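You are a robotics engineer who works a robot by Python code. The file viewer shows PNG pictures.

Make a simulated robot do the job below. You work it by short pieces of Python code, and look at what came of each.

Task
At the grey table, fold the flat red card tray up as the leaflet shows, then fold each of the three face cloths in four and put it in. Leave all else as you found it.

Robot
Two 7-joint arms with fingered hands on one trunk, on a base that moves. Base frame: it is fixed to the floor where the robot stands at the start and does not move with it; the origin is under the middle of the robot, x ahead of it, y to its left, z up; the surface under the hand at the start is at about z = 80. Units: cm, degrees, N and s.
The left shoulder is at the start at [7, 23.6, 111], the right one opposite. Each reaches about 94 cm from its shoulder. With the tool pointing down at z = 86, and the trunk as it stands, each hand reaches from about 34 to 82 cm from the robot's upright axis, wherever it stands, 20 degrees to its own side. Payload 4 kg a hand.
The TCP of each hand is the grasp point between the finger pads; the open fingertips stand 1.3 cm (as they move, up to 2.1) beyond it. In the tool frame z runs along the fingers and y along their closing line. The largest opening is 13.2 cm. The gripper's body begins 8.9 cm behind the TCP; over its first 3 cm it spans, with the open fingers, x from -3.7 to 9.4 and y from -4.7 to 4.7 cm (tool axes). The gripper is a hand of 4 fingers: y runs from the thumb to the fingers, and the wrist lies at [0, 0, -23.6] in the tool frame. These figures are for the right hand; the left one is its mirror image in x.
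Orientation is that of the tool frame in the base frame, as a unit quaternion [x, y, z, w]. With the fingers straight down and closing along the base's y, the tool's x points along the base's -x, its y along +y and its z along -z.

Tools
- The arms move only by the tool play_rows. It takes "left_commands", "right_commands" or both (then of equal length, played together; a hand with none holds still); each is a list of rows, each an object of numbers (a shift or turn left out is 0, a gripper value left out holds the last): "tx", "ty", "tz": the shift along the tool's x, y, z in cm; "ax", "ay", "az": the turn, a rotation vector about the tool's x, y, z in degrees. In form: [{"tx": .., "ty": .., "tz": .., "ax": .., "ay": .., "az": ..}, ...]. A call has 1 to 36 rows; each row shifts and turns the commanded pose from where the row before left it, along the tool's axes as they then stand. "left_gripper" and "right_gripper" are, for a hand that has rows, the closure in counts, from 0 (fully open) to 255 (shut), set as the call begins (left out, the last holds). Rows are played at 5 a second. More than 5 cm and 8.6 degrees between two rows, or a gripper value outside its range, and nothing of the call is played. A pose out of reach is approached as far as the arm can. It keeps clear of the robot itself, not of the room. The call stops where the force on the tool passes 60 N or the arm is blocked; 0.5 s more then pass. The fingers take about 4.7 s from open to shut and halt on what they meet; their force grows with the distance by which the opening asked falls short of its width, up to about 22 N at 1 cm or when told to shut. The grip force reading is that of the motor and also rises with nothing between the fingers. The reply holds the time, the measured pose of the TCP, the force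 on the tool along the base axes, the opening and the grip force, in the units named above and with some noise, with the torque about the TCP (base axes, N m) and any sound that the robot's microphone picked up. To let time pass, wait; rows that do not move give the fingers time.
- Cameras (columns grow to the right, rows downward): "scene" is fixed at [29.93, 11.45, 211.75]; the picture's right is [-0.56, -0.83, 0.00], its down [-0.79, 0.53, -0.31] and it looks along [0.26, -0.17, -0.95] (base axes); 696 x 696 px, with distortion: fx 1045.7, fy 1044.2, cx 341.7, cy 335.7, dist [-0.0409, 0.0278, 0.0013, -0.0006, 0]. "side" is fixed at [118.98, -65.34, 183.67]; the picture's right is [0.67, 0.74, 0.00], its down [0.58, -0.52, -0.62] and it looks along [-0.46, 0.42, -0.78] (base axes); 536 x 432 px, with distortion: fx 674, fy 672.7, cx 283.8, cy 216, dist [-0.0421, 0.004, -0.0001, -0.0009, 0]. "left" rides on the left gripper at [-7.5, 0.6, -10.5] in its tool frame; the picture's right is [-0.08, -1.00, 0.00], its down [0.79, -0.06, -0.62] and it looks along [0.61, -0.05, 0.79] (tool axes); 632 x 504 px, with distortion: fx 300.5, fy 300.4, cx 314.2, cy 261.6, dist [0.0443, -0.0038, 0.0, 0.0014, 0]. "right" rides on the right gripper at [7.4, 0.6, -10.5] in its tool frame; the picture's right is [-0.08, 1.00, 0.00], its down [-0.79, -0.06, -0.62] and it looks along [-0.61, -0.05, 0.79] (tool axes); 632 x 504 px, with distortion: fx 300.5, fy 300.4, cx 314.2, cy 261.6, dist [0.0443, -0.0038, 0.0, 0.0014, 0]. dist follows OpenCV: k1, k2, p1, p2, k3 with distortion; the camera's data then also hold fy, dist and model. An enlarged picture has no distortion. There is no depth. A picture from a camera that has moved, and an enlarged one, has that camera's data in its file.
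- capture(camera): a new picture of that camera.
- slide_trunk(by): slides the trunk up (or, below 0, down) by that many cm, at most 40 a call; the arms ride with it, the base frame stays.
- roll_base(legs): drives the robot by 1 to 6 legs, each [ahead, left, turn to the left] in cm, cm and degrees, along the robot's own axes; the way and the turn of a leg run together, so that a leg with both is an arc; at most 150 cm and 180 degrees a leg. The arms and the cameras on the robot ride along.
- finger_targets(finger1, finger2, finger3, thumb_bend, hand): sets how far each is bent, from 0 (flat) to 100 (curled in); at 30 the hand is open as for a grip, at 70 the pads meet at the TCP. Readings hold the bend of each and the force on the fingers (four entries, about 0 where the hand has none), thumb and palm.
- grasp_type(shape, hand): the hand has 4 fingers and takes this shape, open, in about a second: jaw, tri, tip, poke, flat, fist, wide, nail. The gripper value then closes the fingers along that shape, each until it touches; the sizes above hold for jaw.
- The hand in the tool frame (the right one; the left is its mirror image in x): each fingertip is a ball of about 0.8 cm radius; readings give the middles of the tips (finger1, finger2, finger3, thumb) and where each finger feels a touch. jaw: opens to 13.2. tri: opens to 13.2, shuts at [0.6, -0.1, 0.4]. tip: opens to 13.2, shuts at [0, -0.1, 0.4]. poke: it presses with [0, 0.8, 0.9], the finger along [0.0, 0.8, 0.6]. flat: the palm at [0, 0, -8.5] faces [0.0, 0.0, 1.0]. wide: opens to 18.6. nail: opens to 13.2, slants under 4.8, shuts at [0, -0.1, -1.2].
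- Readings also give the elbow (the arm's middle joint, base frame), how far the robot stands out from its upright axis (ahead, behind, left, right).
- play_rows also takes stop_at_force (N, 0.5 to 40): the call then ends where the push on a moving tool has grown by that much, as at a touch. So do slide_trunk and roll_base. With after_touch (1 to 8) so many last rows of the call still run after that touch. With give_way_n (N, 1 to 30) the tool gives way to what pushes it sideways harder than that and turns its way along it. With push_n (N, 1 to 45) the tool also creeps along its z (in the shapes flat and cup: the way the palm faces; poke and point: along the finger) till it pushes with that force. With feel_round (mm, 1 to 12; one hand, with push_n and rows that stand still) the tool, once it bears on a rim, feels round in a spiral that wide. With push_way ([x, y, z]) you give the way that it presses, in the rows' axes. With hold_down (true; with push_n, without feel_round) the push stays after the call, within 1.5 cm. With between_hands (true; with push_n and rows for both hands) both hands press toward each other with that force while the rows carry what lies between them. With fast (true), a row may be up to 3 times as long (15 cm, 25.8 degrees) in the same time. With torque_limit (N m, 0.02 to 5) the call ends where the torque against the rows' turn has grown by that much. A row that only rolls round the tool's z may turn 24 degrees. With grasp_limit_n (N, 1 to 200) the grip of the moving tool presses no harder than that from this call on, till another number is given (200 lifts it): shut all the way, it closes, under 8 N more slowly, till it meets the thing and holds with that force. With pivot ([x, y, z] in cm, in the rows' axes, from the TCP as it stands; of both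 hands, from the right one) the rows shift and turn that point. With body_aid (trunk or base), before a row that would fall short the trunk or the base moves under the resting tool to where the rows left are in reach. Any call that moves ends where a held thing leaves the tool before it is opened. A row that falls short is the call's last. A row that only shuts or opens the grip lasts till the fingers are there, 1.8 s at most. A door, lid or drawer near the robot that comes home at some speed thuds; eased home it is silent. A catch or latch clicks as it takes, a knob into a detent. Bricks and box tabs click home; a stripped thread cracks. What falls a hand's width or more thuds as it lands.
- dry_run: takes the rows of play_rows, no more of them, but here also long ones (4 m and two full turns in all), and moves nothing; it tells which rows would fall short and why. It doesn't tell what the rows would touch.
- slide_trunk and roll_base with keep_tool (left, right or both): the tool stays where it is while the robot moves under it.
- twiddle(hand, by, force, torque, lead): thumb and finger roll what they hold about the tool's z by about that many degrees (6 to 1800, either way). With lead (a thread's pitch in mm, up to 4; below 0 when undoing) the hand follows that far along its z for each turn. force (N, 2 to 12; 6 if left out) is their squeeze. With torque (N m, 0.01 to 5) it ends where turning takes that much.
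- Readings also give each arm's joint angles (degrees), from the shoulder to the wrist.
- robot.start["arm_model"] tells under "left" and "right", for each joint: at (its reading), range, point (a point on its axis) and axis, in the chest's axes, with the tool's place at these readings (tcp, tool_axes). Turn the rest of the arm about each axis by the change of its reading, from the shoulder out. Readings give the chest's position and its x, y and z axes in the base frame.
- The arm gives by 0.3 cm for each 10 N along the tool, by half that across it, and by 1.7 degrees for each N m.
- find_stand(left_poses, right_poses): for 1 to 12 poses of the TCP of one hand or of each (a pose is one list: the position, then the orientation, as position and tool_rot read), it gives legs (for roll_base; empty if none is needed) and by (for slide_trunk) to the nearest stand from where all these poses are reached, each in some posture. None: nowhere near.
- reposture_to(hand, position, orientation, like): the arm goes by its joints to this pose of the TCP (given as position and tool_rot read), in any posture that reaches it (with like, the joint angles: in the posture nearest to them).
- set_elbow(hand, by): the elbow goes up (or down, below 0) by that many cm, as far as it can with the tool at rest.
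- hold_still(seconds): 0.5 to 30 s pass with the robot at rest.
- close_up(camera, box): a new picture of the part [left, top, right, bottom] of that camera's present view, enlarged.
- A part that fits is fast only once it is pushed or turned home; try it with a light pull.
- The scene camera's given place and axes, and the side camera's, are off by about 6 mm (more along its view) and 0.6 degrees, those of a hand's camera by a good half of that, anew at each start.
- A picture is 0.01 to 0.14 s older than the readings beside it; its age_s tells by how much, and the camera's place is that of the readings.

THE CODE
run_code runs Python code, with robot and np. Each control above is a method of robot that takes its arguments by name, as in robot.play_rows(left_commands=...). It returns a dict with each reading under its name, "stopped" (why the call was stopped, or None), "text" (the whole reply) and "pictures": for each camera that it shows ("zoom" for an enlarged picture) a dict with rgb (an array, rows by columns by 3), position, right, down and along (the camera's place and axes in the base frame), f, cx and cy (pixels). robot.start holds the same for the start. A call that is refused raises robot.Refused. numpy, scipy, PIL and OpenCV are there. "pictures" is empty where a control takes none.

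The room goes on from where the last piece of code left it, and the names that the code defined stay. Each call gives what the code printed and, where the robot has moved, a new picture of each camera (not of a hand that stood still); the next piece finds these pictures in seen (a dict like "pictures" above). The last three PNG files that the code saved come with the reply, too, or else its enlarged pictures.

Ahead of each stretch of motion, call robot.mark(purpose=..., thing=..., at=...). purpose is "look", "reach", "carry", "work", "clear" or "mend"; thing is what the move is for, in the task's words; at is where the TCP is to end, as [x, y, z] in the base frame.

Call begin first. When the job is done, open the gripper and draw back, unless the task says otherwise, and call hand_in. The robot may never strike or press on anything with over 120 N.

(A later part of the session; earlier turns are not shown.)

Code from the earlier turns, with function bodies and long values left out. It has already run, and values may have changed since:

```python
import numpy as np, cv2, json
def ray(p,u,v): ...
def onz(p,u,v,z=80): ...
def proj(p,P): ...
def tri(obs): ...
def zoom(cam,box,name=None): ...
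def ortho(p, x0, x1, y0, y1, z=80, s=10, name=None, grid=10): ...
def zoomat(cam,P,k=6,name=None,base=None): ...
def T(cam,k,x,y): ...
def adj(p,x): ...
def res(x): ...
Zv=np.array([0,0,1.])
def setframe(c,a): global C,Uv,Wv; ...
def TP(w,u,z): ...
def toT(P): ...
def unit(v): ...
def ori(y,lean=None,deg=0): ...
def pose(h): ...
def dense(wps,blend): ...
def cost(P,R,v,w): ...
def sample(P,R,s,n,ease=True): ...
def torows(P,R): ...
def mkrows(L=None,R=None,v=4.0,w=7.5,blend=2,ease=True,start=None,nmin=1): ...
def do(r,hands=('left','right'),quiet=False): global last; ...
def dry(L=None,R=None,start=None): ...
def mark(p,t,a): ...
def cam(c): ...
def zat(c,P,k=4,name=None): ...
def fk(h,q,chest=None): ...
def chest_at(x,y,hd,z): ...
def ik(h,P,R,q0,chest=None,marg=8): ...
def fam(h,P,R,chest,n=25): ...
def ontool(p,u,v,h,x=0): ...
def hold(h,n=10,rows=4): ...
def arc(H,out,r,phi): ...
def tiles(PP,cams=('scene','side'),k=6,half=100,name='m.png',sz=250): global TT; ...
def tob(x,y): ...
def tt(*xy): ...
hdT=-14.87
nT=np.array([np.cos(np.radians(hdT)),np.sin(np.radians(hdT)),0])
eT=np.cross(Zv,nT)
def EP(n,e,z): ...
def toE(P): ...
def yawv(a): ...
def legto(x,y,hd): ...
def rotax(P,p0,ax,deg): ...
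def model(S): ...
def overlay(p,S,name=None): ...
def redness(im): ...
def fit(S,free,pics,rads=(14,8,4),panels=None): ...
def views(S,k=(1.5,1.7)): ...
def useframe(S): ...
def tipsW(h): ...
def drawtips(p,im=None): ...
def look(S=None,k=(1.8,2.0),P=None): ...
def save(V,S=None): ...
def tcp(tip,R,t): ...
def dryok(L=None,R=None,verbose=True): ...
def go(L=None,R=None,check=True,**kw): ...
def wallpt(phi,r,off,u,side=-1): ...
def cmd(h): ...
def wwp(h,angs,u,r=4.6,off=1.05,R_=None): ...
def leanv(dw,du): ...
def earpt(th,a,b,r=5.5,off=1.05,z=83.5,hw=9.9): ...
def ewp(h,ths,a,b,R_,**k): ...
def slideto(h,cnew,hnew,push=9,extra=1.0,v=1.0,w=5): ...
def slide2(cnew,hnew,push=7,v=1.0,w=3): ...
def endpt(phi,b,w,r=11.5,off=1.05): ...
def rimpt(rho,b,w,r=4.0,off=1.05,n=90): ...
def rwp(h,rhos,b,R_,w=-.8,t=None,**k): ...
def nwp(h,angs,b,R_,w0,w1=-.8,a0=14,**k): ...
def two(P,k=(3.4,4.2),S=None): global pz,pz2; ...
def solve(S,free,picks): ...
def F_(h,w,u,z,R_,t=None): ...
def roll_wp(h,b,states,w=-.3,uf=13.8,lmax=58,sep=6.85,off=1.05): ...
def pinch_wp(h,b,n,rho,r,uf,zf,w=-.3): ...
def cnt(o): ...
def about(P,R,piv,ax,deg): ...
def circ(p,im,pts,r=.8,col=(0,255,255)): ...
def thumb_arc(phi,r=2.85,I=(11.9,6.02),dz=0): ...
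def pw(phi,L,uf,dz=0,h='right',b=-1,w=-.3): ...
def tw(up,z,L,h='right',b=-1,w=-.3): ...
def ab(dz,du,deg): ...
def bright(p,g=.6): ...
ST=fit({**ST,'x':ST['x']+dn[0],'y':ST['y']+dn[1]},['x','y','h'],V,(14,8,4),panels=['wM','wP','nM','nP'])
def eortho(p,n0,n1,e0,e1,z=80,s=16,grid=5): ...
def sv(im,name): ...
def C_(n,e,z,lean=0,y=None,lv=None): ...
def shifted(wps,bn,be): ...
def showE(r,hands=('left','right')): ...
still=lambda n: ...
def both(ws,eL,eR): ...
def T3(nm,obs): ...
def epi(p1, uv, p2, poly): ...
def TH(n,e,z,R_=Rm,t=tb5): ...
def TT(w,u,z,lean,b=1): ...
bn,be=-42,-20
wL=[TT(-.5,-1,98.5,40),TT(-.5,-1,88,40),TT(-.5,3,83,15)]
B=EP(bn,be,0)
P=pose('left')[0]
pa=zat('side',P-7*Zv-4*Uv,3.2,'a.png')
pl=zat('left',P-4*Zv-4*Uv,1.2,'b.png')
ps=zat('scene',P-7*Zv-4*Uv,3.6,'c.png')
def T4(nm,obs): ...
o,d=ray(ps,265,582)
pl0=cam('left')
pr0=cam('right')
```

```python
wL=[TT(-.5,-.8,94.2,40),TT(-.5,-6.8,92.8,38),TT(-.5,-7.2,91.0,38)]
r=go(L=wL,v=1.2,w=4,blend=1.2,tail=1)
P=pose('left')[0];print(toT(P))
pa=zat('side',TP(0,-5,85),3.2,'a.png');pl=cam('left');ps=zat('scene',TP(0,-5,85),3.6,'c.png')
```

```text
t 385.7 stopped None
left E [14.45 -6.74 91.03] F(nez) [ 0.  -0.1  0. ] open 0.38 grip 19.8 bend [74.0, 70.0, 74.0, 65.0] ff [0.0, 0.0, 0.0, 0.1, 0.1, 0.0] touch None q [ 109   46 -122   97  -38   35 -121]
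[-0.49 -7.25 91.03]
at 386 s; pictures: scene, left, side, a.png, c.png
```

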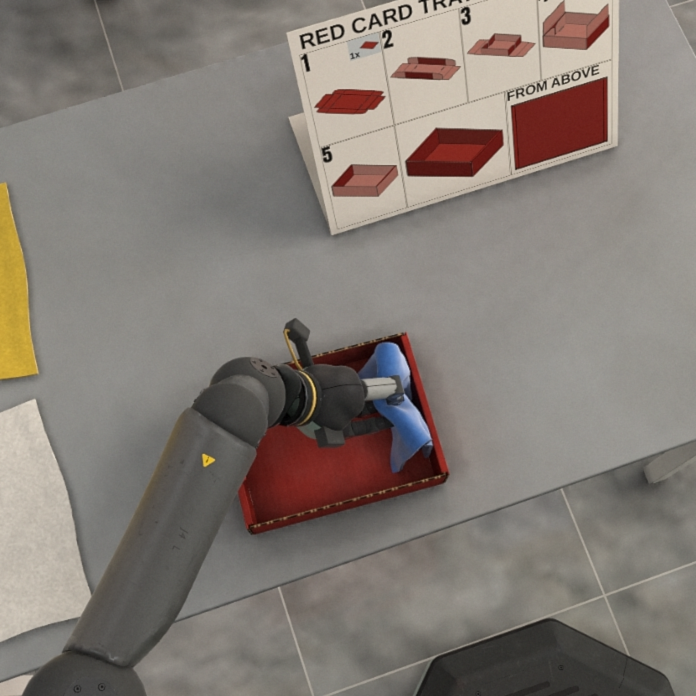

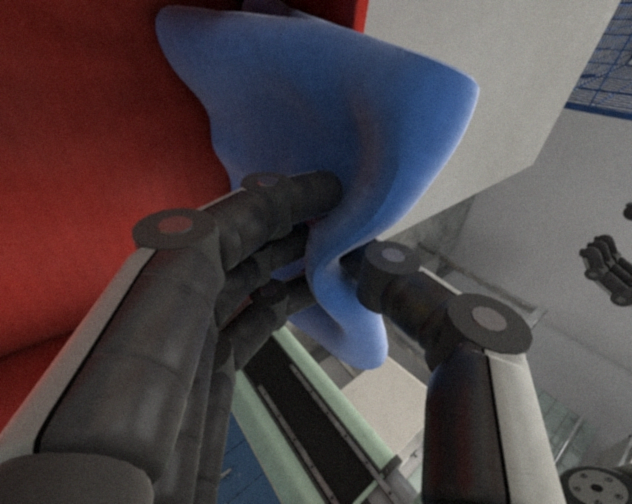

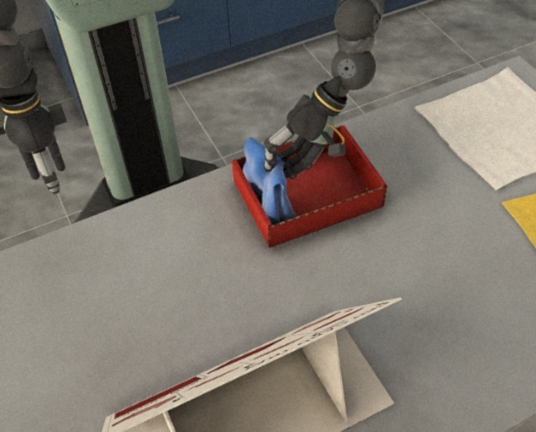

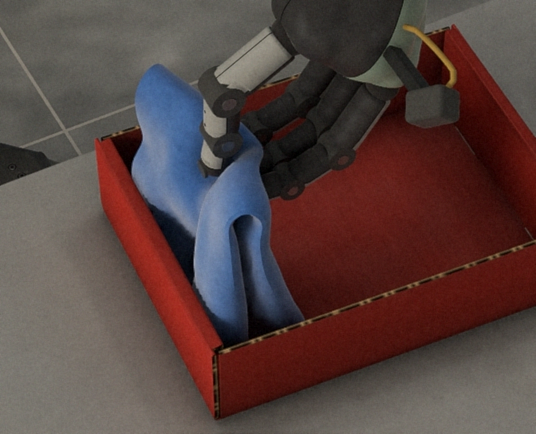

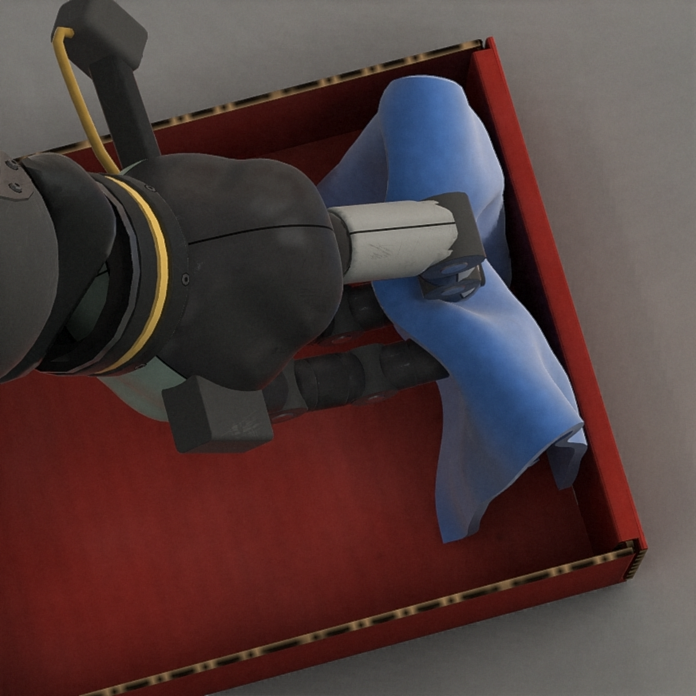

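```python
wL=[TT(-.5,-4.8,90.3,38),TT(-.5,-1.5,89.2,35),TT(-.5,1.6,87.4,28)]
r=go(L=wL,v=.9,w=3,blend=1.2,tail=0)
P=pose('left')[0];print(toT(P))
pa=zat('side',TP(0,-3,84),3.2,'a.png');ps=zat('scene',TP(0,-3,84),3.6,'c.png')
```

```text
t 388.9 stopped None
left E [14.91  2.17 87.43] F(nez) [ 0.  -0.1 -0.3] open 0.4 grip 19.7 bend [74.0, 70.0, 74.0, 65.0] ff [0.0, 0.0, 0.0, 0.0, 0.0, 0.0] touch None q [ 111   48 -126   93  -47   32 -131]
[-0.56  1.67 87.43]
at 389 s; pictures: scene, left, side, a.png, c.png
```

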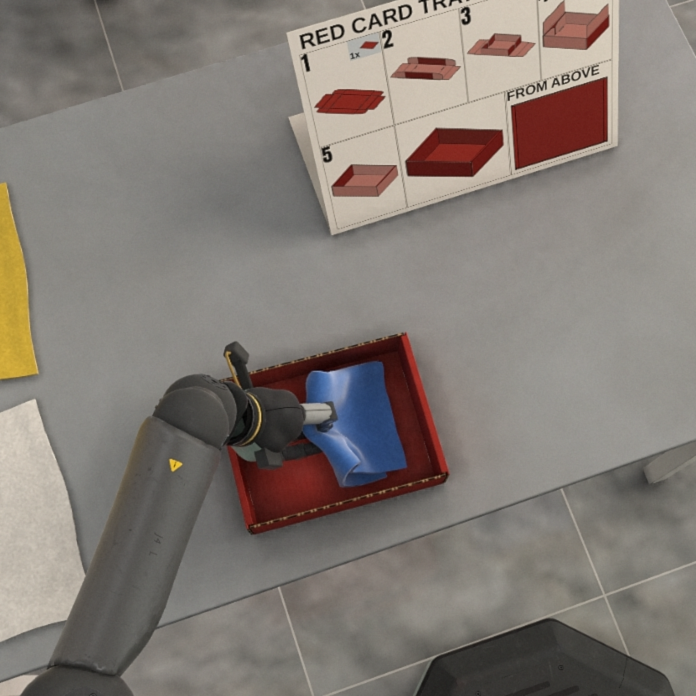

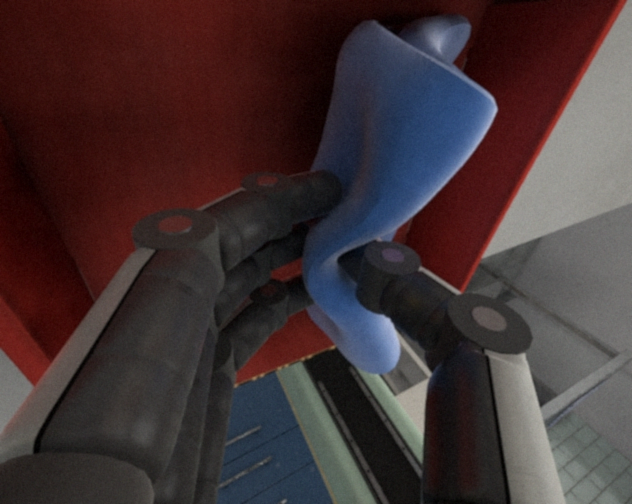

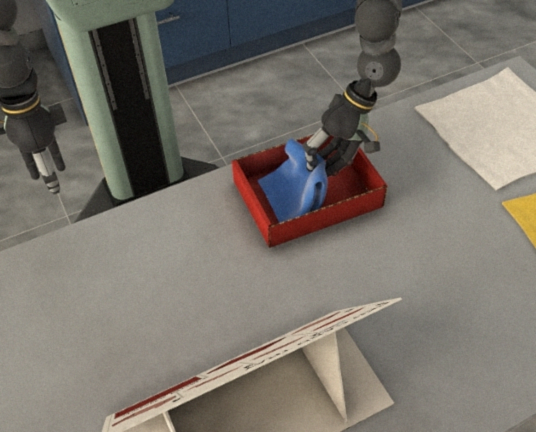

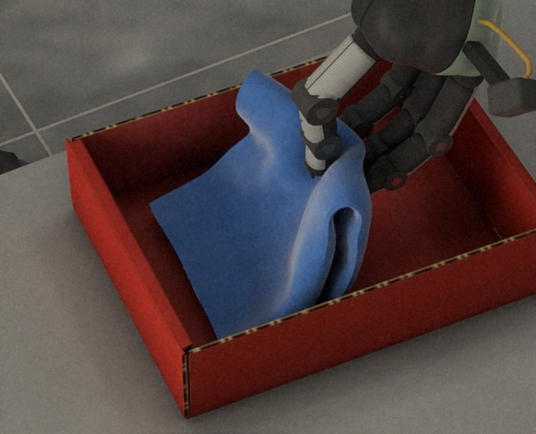

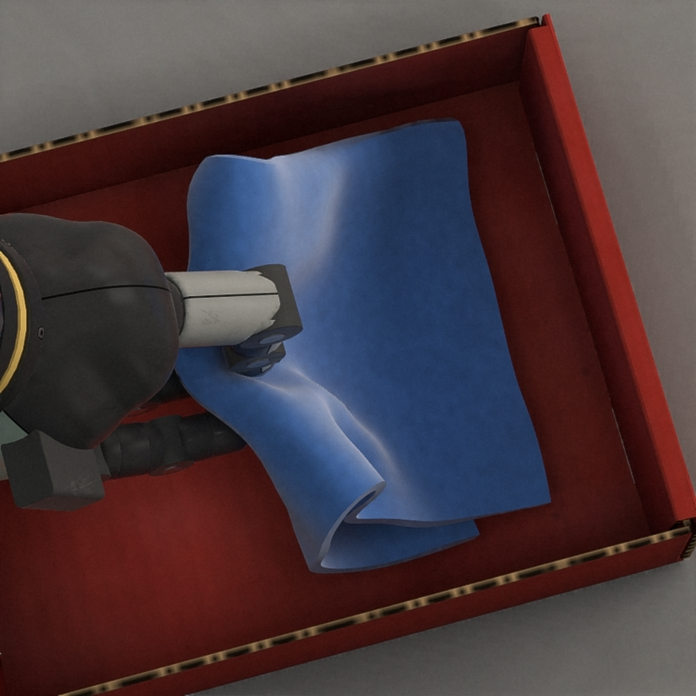

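```python
wL=[TT(-.5,3.9,85.6,23),TT(-.5,5.2,84.3,18)]
r=go(L=wL,v=.7,w=3,blend=.8)
mark('clear','blue face cloth',TP(0,7,93))
r=go(L=[TT(-.5,5.2,84.7,16)],v=.1,ease=False,left_gripper=cnt(4.2),tail=3)
pa=zat('side',TP(0,0,84),3.2,'a.png');ps=zat('scene',TP(0,0,84),3.4,'c.png')
```

```text
t 391.2 stopped None
left E [15.2   5.66 84.31] F(nez) [0.  0.2 0.2] open 0.4 grip 20.5 bend [74.0, 70.0, 74.0, 65.0] ff [0.1, 0.1, 0.1, 0.0, 0.1, 0.0] touch None q [ 109   45 -126   90  -55   26 -136]
t 392.8 stopped None
left E [15.23  5.75 84.68] F(nez) [ 0.   0.  -0.1] open 4.29 grip 0.2 bend [57.0, 57.0, 57.0, 57.0] ff [0.0, 0.0, 0.1, 0.0, 0.1, 0.0] touch None q [ 110   45 -126   92  -56   24 -134]
at 393 s; pictures: scene, left, side, a.png, c.png
```

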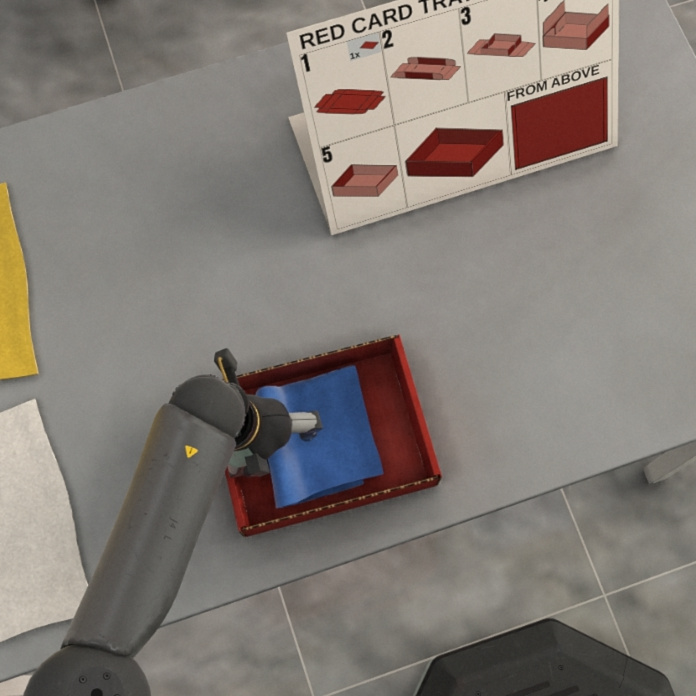

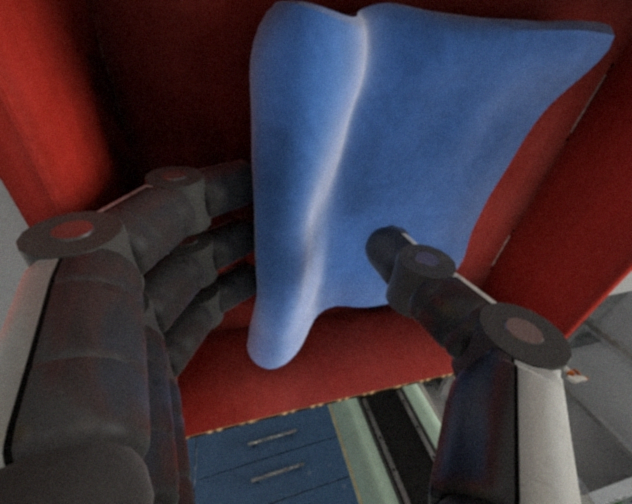

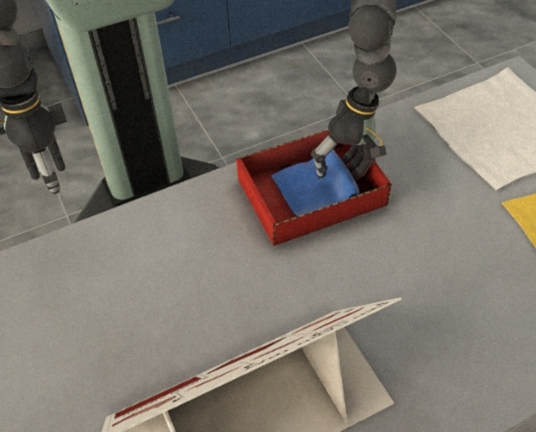

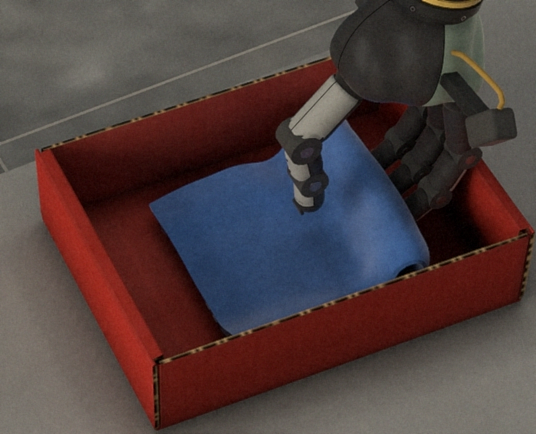

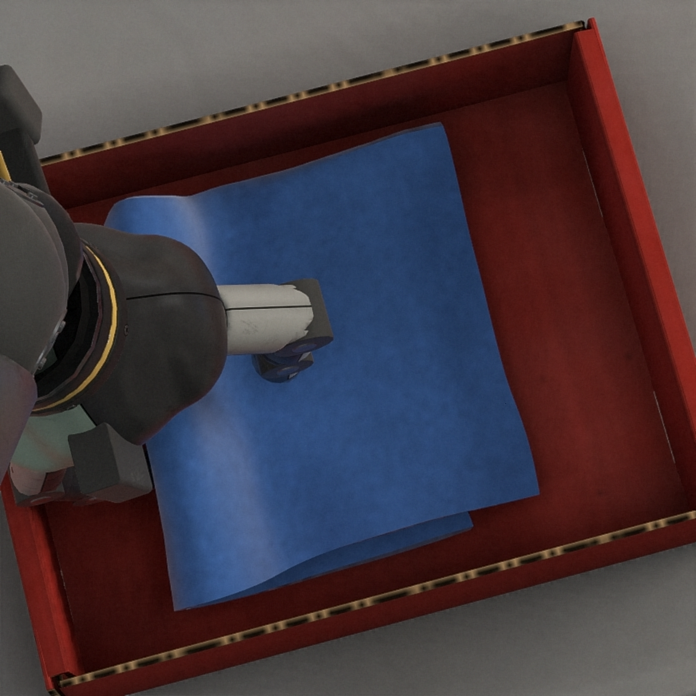

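```python
bn,be=-41.5,47
Lp=shifted([C_(17,59.5,95)],bn,be);Rp=shifted([C_(17,37.3,95)],bn,be)
go(L=[TT(-.5,6.8,85.3,1)],v=.5,w=4,quiet=True)
r=go(L=[TT(-.5,6.9,93,0)]+Lp,R=Rp,v=2.6,w=7,blend=3,left_gripper=cnt(6),right_gripper=cnt(6))
ps=cam('scene');print('left foot',toE(onz(ps,50,683,0)),'right foot',toE(onz(ps,647,474,0)))
ps=zat('scene',TP(0,0,84),3.2,'a.png');pa=zat('side',TP(0,0,84),3.2,'b.png')
```

```text
t 399.0 stopped None
left E [16.56 -6.92 95.04] F(nez) [0.1 0.1 0. ] open 5.94 grip 0.1 bend [52.0, 52.0, 52.0, 52.0] ff [0.1, 0.0, 0.0, 0.0, 0.1, 0.1] touch None q [ 119   19 -121   87  -70   28  -24]
right E [ 16.6  -29.11  94.98] F(nez) [0.  0.2 0.1] open 5.92 grip 0.1 bend [52.0, 52.0, 52.0, 52.0] ff [0.1, 0.0, 0.1, 0.0, 0.0, 0.0] touch None q [ 118   15 -120   85  -71   28  -23]
left foot [ 4.05 62.83  0.  ] right foot [  4.65 -62.45   0.  ]
at 399 s; pictures: scene, right, left, side, a.png, b.png
```

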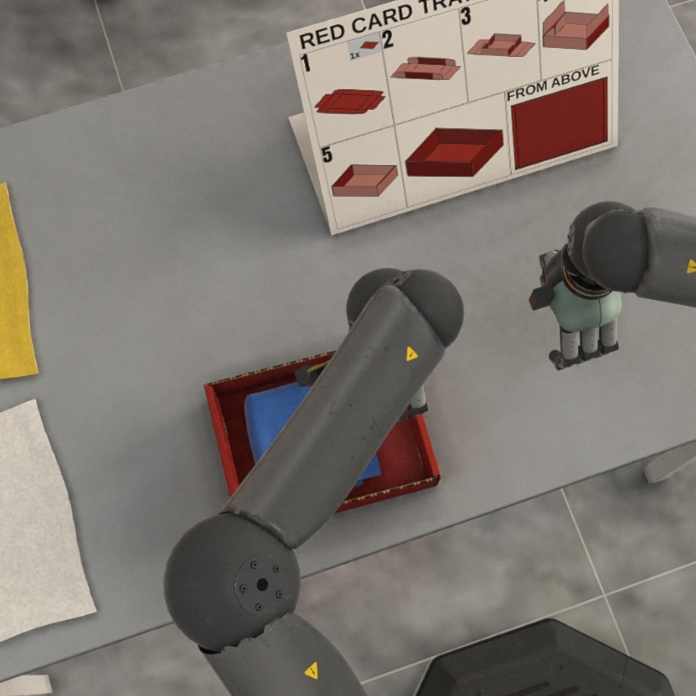

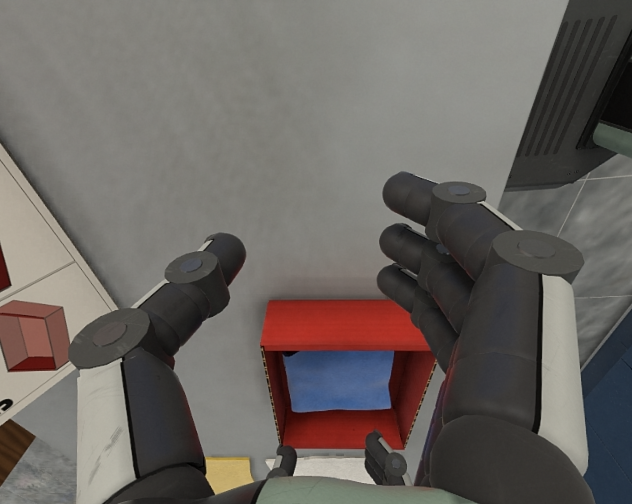

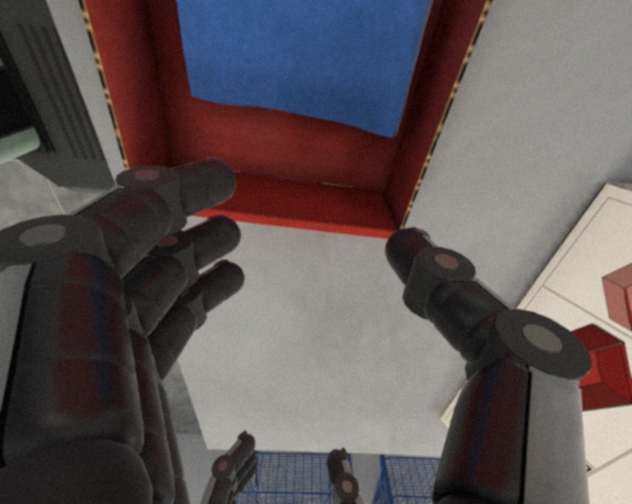

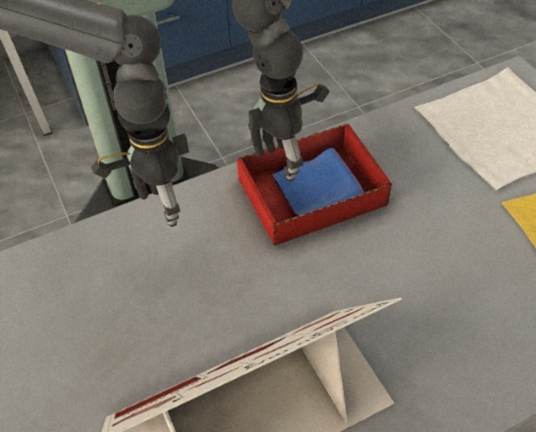

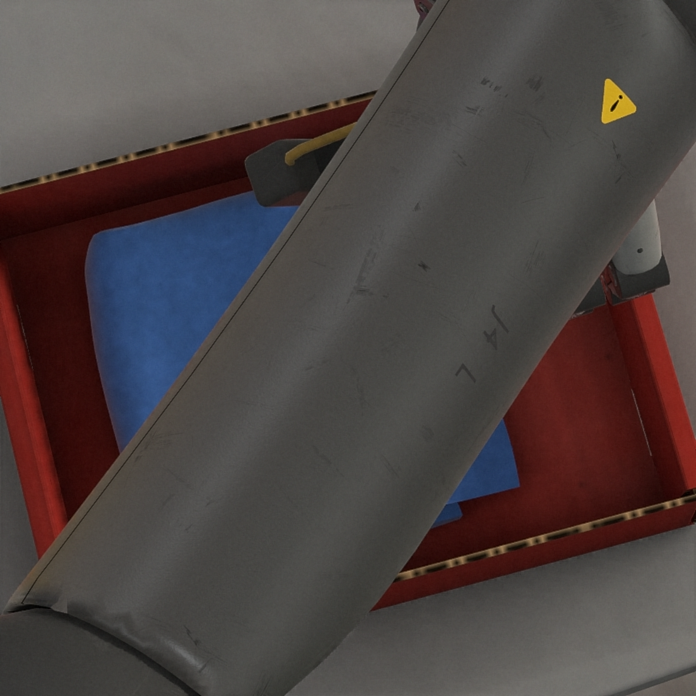

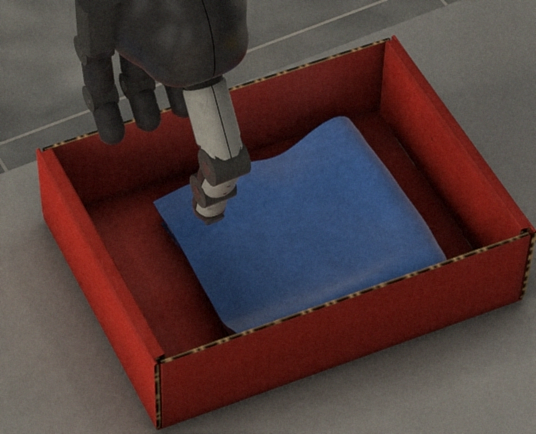

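```python
B=EP(bn,be,0);mark('reach','middle line of the white face cloth',EP(17,48,95))
r=do(robot.roll_base(legs=[legto(B[0],B[1],hdT)]))
pl,pr=cam('left'),cam('right');pb=zat('side',EP(25,48,80),2.0)
sv(eortho(pl,-2,38,28,68,z=80.1),'a.png');sv(eortho(pr,-2,38,28,68,z=80.1),'b.png');sv(eortho(pb,-2,38,28,68,z=80.1),'c.png')
```

```text
t 403.1 stopped None
left E [16.19 63.65 95.05] F(nez) [-0.1  0.1  0.3] open 5.94 grip 0.1 bend [52.0, 52.0, 52.0, 52.0] ff [0.1, 0.0, 0.1, 0.0, 0.0, 0.0] touch None q [ 119   19 -121   87  -70   28  -24]
right E [16.65 41.45 95.  ] F(nez) [0.2 0.1 0.2] open 5.92 grip 0.1 bend [52.0, 52.0, 52.0, 52.0] ff [0.0, 0.0, 0.0, 0.0, 0.0, 0.0] touch None q [ 118   15 -120   85  -71   28  -23]
at 403 s; pictures: scene, right, left, side, a.png, b.png, c.png
```

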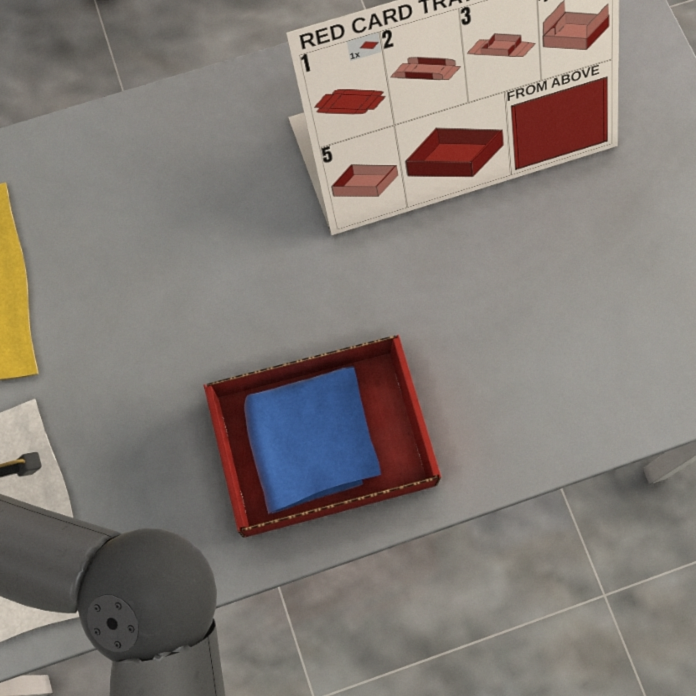

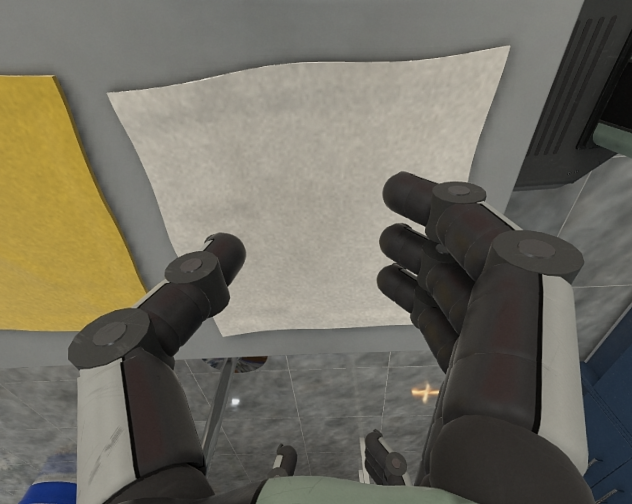

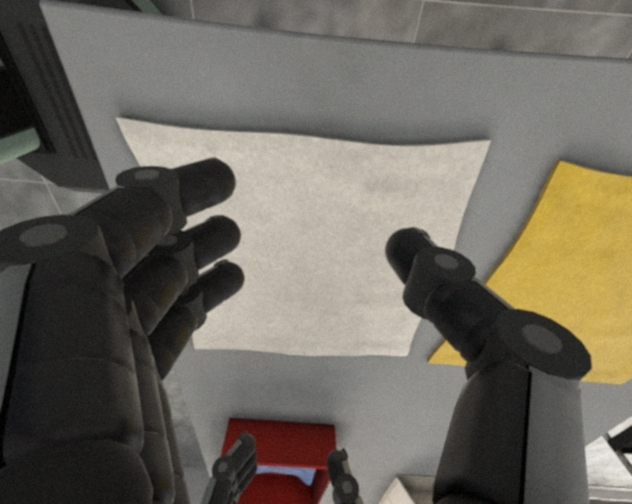

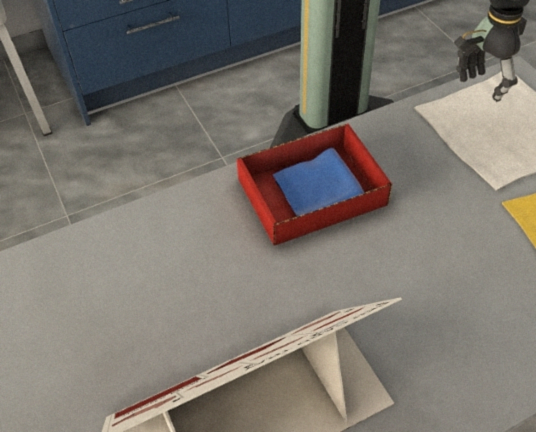

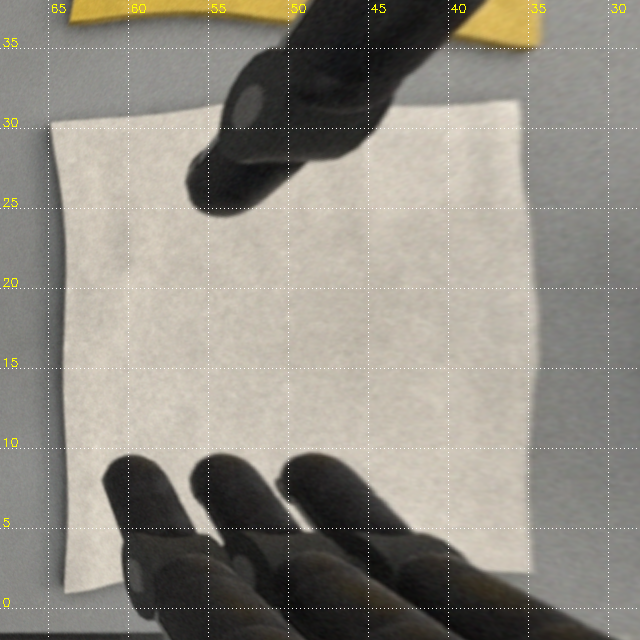

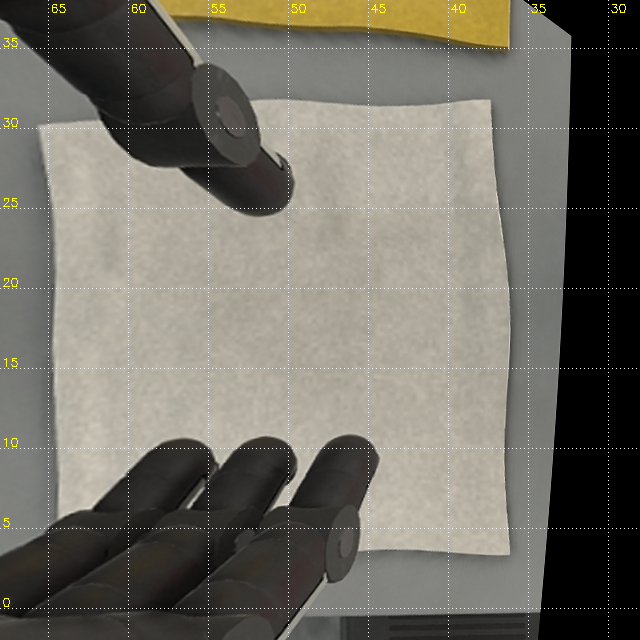

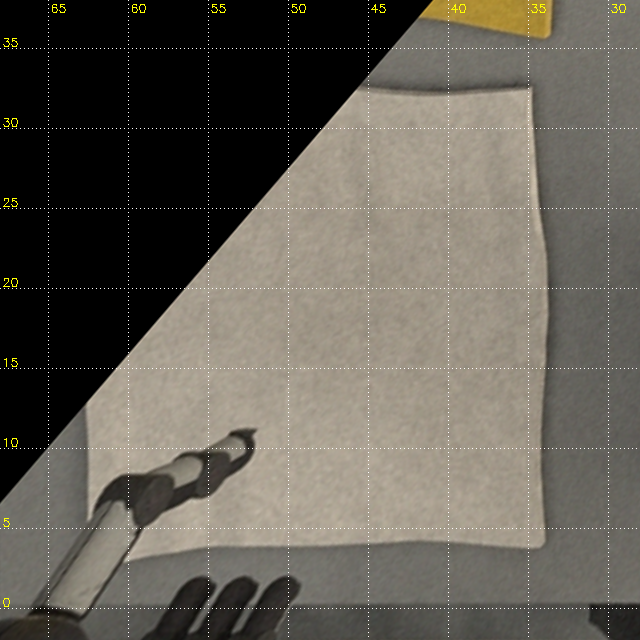

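```python
np_=unit(nT+.055*eT);ep_=np.cross(Zv,np_)
def CW(P,dn,z,lean=0,ax=None):
    ax=np_ if ax is None else ax
    Q=np.array(P)+dn*ax;Q[2]=z;return (Q,ori(-ax,-ax,lean))
PLw,PRw=np.array(EP(16.0,61.3,80)),np.array(EP(17.5,38.9,80))
def bothW(ws): return [CW(PLw,*w) for w in ws],[CW(PRw,*w) for w in ws]
wL,wR=bothW([(0,86,-1.5),(0,82.1,-1.5)])
wa,wb=bothW([(0,90,0),(9,95.5,5),(-3.5,83,30)]);print(dryok(L=wL+wa,R=wR+wb))
mark('reach','middle line of the white face cloth',(wL[-1][0]+wR[-1][0])/2)
go(L=wL,R=wR,v=2.2,blend=1.5,quiet=True)
r=do(robot.play_rows(left_commands=still(4),right_commands=still(4),push_n=7))
mark('work','white face cloth: pinch up its middle line',(wL[-1][0]+wR[-1][0])/2)
r=do(robot.play_rows(left_commands=still(8),right_commands=still(8),push_n=7,left_gripper=255,right_gripper=255,grasp_limit_n=7))
zat('side',EP(18,45,81),3,'c.png');
```

```text
True
t 406.7 stopped None
left E [15.98 61.27 81.46] F(nez) [-0.5 -0.1  6. ] open 5.97 grip 0.1 bend [52.0, 52.0, 52.0, 52.0] ff [0.0, 0.0, 0.0, 0.1, 0.0, 0.1] touch None q [ 104   14 -123   82  -63   18  -20]
right E [17.53 38.88 81.32] F(nez) [-0.3  0.7  7.6] open 5.95 grip 0.1 bend [52.0, 52.0, 52.0, 52.0] ff [0.0, 0.0, 0.0, 0.1, 0.0, 0.0] touch None q [ 104   16 -124   80  -62   19  -27]
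t 411.7 stopped None
left E [16.01 61.11 81.57] F(nez) [ 0.2 -1.7  8.3] open 0.42 grip 7.2 bend [73.0, 71.0, 73.0, 64.0] ff [0.0, 0.0, 0.0, 0.0, 0.0, 0.0] touch None q [ 104   15 -123   82  -63   18  -20]
right E [17.56 38.94 81.41] F(nez) [-0.2  1.2  5.8] open 0.0 grip 7.0 bend [73.0, 70.0, 72.0, 68.0] ff [0.1, 0.1, 0.0, 0.1, 0.0, 0.1] touch None q [ 104   16 -124   80  -62   19  -27]
at 412 s; pictures: scene, right, left, side, c.png
```

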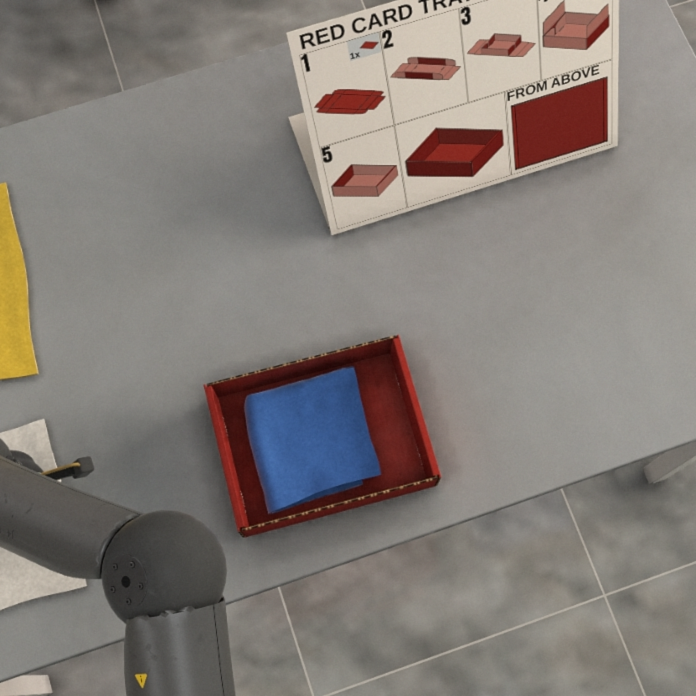

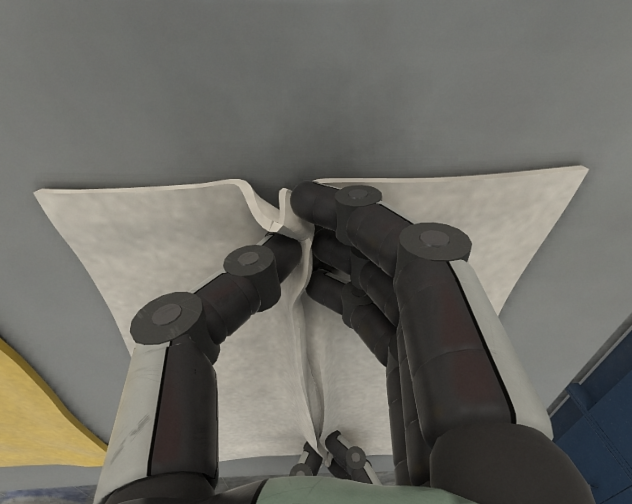

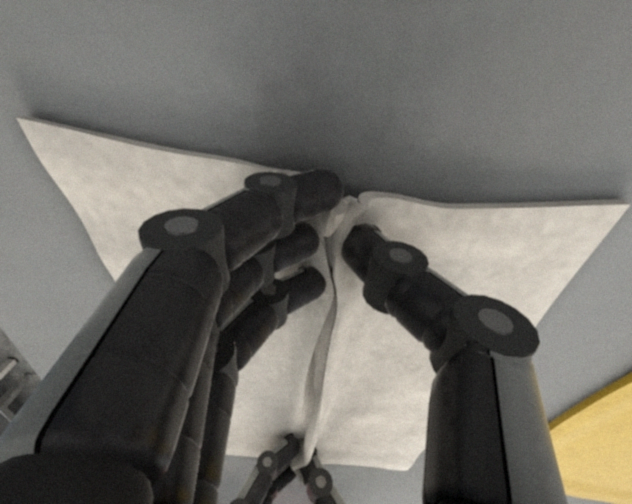

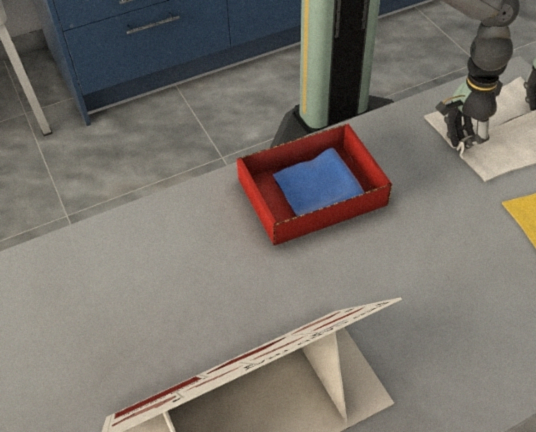

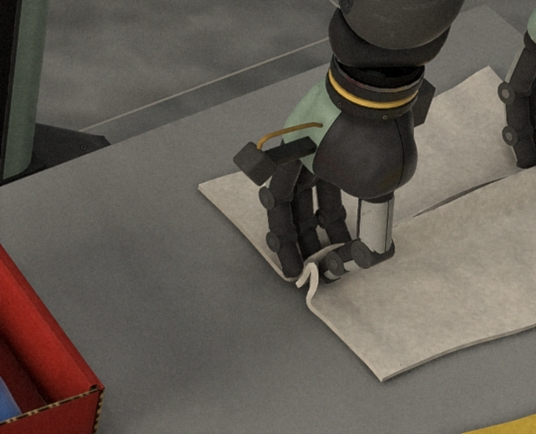

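```python
PLw,PRw=np.array(EP(16.0,61.1,80)),np.array(EP(17.55,38.95,80))
wL,wR=bothW([(0,85,0)])
mark('work','white face cloth: first fold',(CW(PLw,-3.5,83)[0]+CW(PRw,-3.5,83)[0])/2)
r=go(L=wL,R=wR,v=.8,ease=False,grasp_limit_n=18,left_gripper=255,right_gripper=255,start={h:cmd(h) for h in('left','right')})
if min(r['left_grip_force'],r['right_grip_force'])>10:
    wL,wR=bothW([(.5,91,0),(4,96,3),(9,95.2,10)])
    r=go(L=wL,R=wR,v=1.5,blend=2.5,tail=1)
P=pose('right')[0]
zat('side',P-6*Zv+4*eT,3,'c.png');zat('scene',P-6*Zv,4,'a.png');
```

```text
t 413.1 stopped None
left E [15.97 61.18 84.92] F(nez) [ 0.4 -2.4 -0.1] open 0.22 grip 18.2 bend [77.0, 70.0, 74.0, 65.0] ff [0.0, 0.0, 0.0, 0.0, 0.0, 0.0] touch None q [ 108   16 -121   85  -65   19  -19]
right E [17.45 38.95 84.91] F(nez) [-0.1  2.8 -0.5] open 0.0 grip 17.7 bend [75.0, 70.0, 73.0, 69.0] ff [0.0, 0.0, 0.0, 0.0, 0.0, 0.0] touch None q [ 108   17 -123   83  -65   20  -27]
t 416.3 stopped None
left E [24.97 61.52 95.34] F(nez) [ 0.5 -2.2 -0.2] open 0.22 grip 18.0 bend [77.0, 70.0, 74.0, 65.0] ff [0.0, 0.0, 0.1, 0.0, 0.0, 0.0] touch None q [ 116   11 -122   73  -67   22  -26]
right E [26.58 39.36 95.24] F(nez) [-0.1  2.8 -0.1] open 0.0 grip 17.8 bend [75.0, 70.0, 73.0, 69.0] ff [0.1, 0.1, 0.0, 0.1, 0.0, 0.0] touch None q [ 116   12 -124   71  -65   24  -33]
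at 417 s; pictures: scene, right, left, side, c.png, a.png
```

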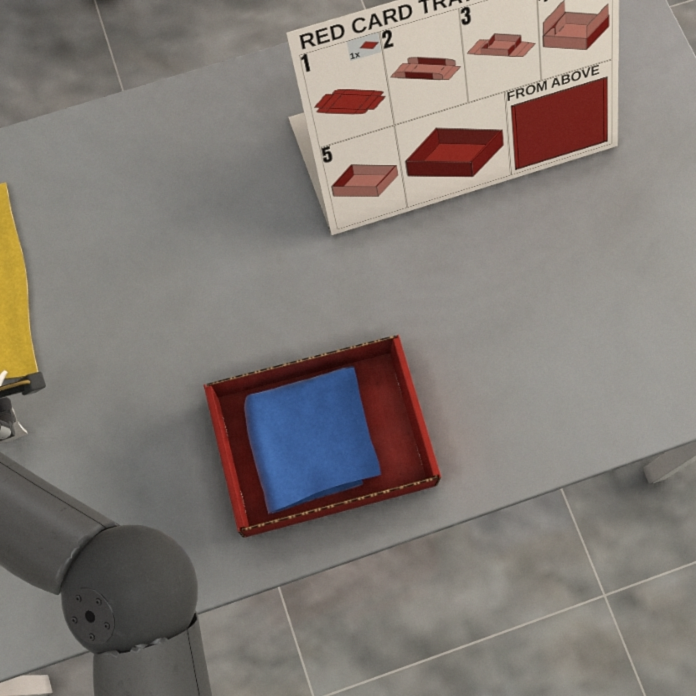

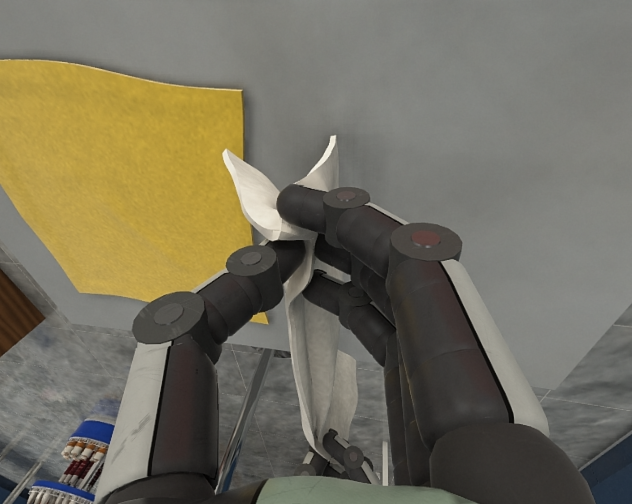

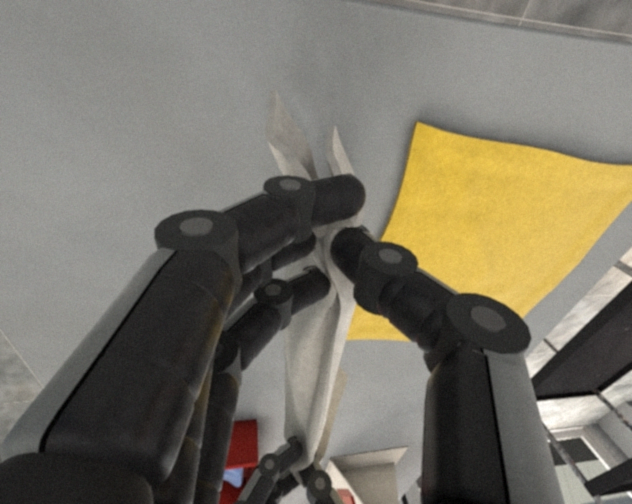

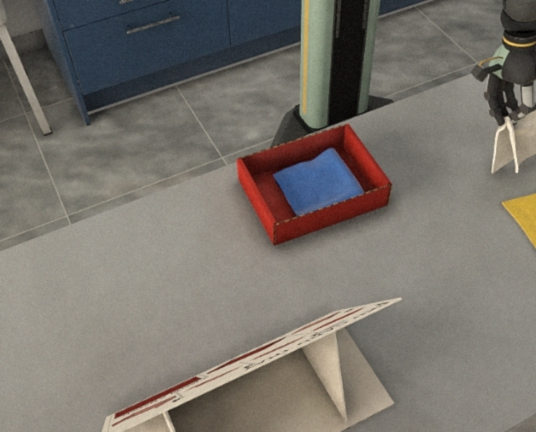

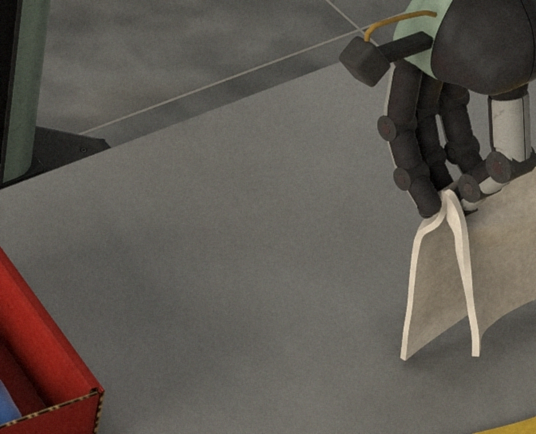

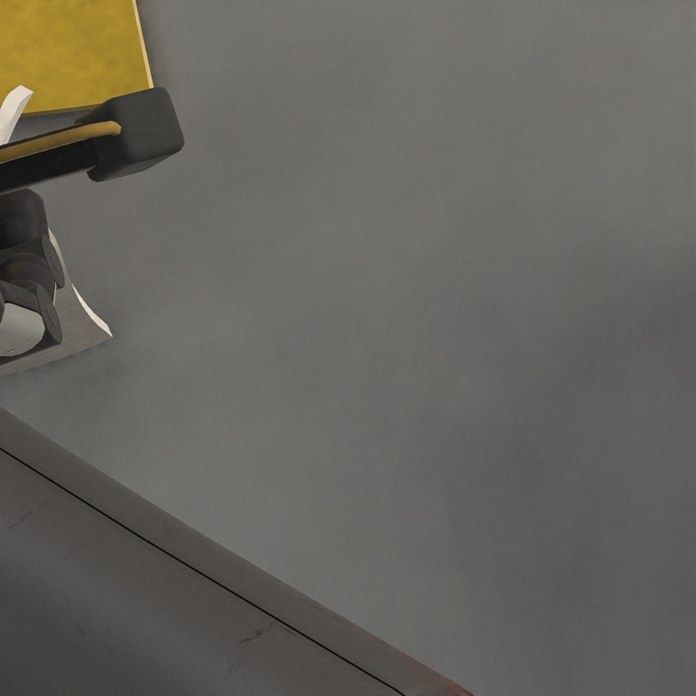

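```python
P=pose('right')[0]
pa=zat('side',P-6*Zv+4*eT,3);ps=zat('scene',P-6*Zv,4)
Xn=T3('near half corner',[(pa,404,360),(ps,112,336)]);Xf=T3('far half corner',[(pa,476,356),(ps,27,88)])
zt=95.3-(min(Xn[2],Xf[2])-79.9);print('touch at',zt)
wL,wR=bothW([(8.3,zt+.3,12),(4.5,zt-1.4,16),(0.5,zt-5,22),(-3,84.6,28),(-4.6,82.9,30)])
r=go(L=wL,R=wR,v=1.1,w=4,blend=1.5)
zat('side',EP(18,44,81),3,'c.png');
```

```text
near half corner [28.46 37.12 79.92] [0.16 0.16]
far half corner [34.76 36.09 86.98] [0.05 0.05]
touch at 95.28211361343543
t 422.3 stopped None
left E [11.35 60.81 82.83] F(nez) [ 0.3 -1.9  0.4] open 0.19 grip 17.6 bend [77.0, 70.0, 74.0, 65.0] ff [0.1, 0.0, 0.0, 0.0, 0.0, 0.1] touch None q [ 109   19 -125  119  -61  -28    9]
right E [12.92 38.76 82.87] F(nez) [-0.3  3.1  0.5] open 0.0 grip 17.9 bend [75.0, 70.0, 73.0, 69.0] ff [0.1, 0.1, 0.0, 0.1, 0.0, 0.0] touch None q [ 108   27 -126  120  -56  -29   -5]
at 423 s; pictures: scene, right, left, side, c.png
```

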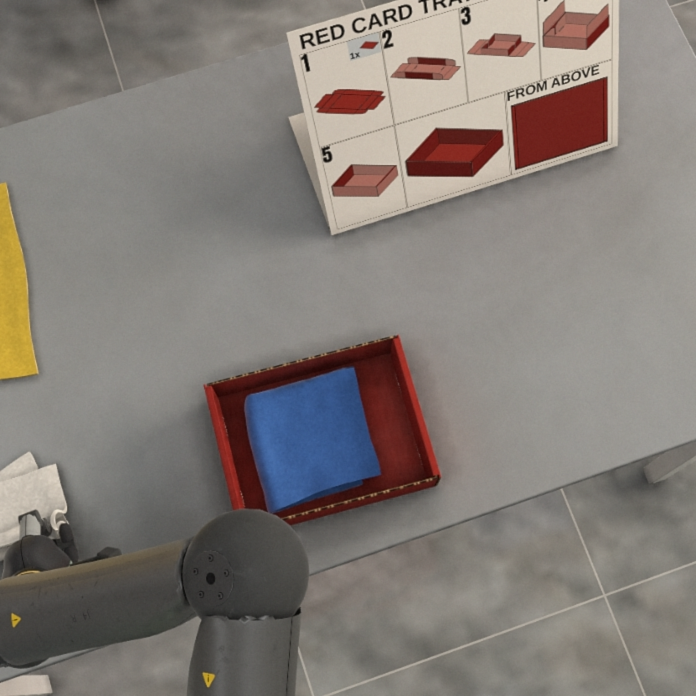

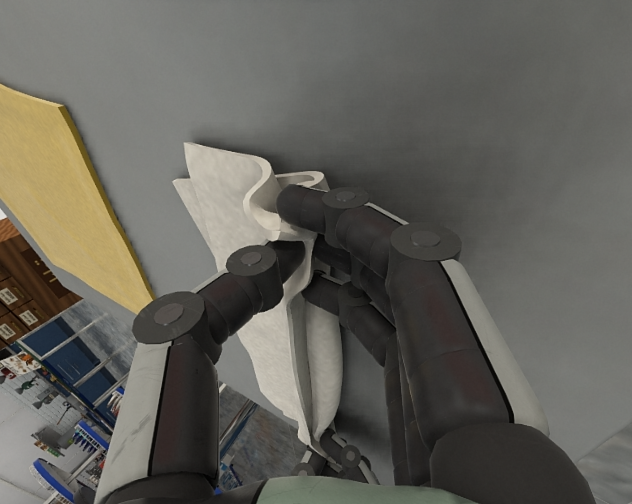

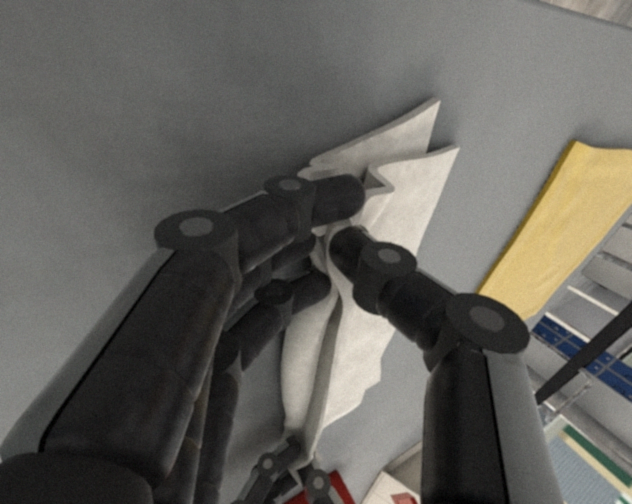

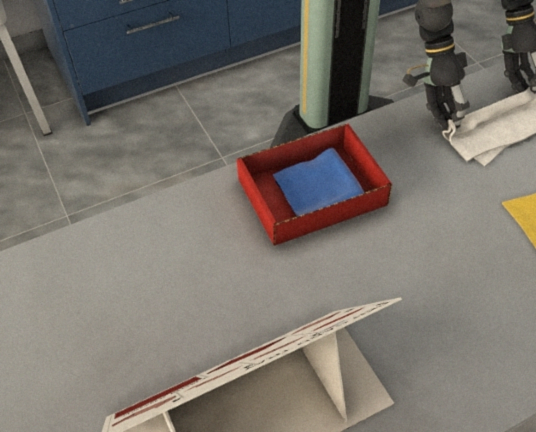

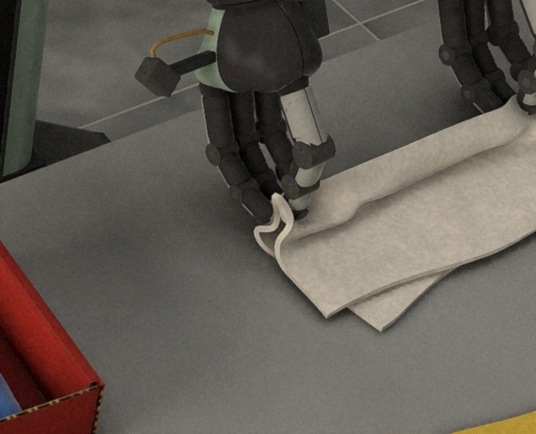

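```python
ps=zat('scene',EP(20,38,81),6,'a.png');pr=zat('right',EP(20,40,81),1.8,'b.png');pl=zat('left',EP(18,60,81),1.8,'c.png')
```

```text
at 425 s; pictures: a.png, b.png, c.png
```

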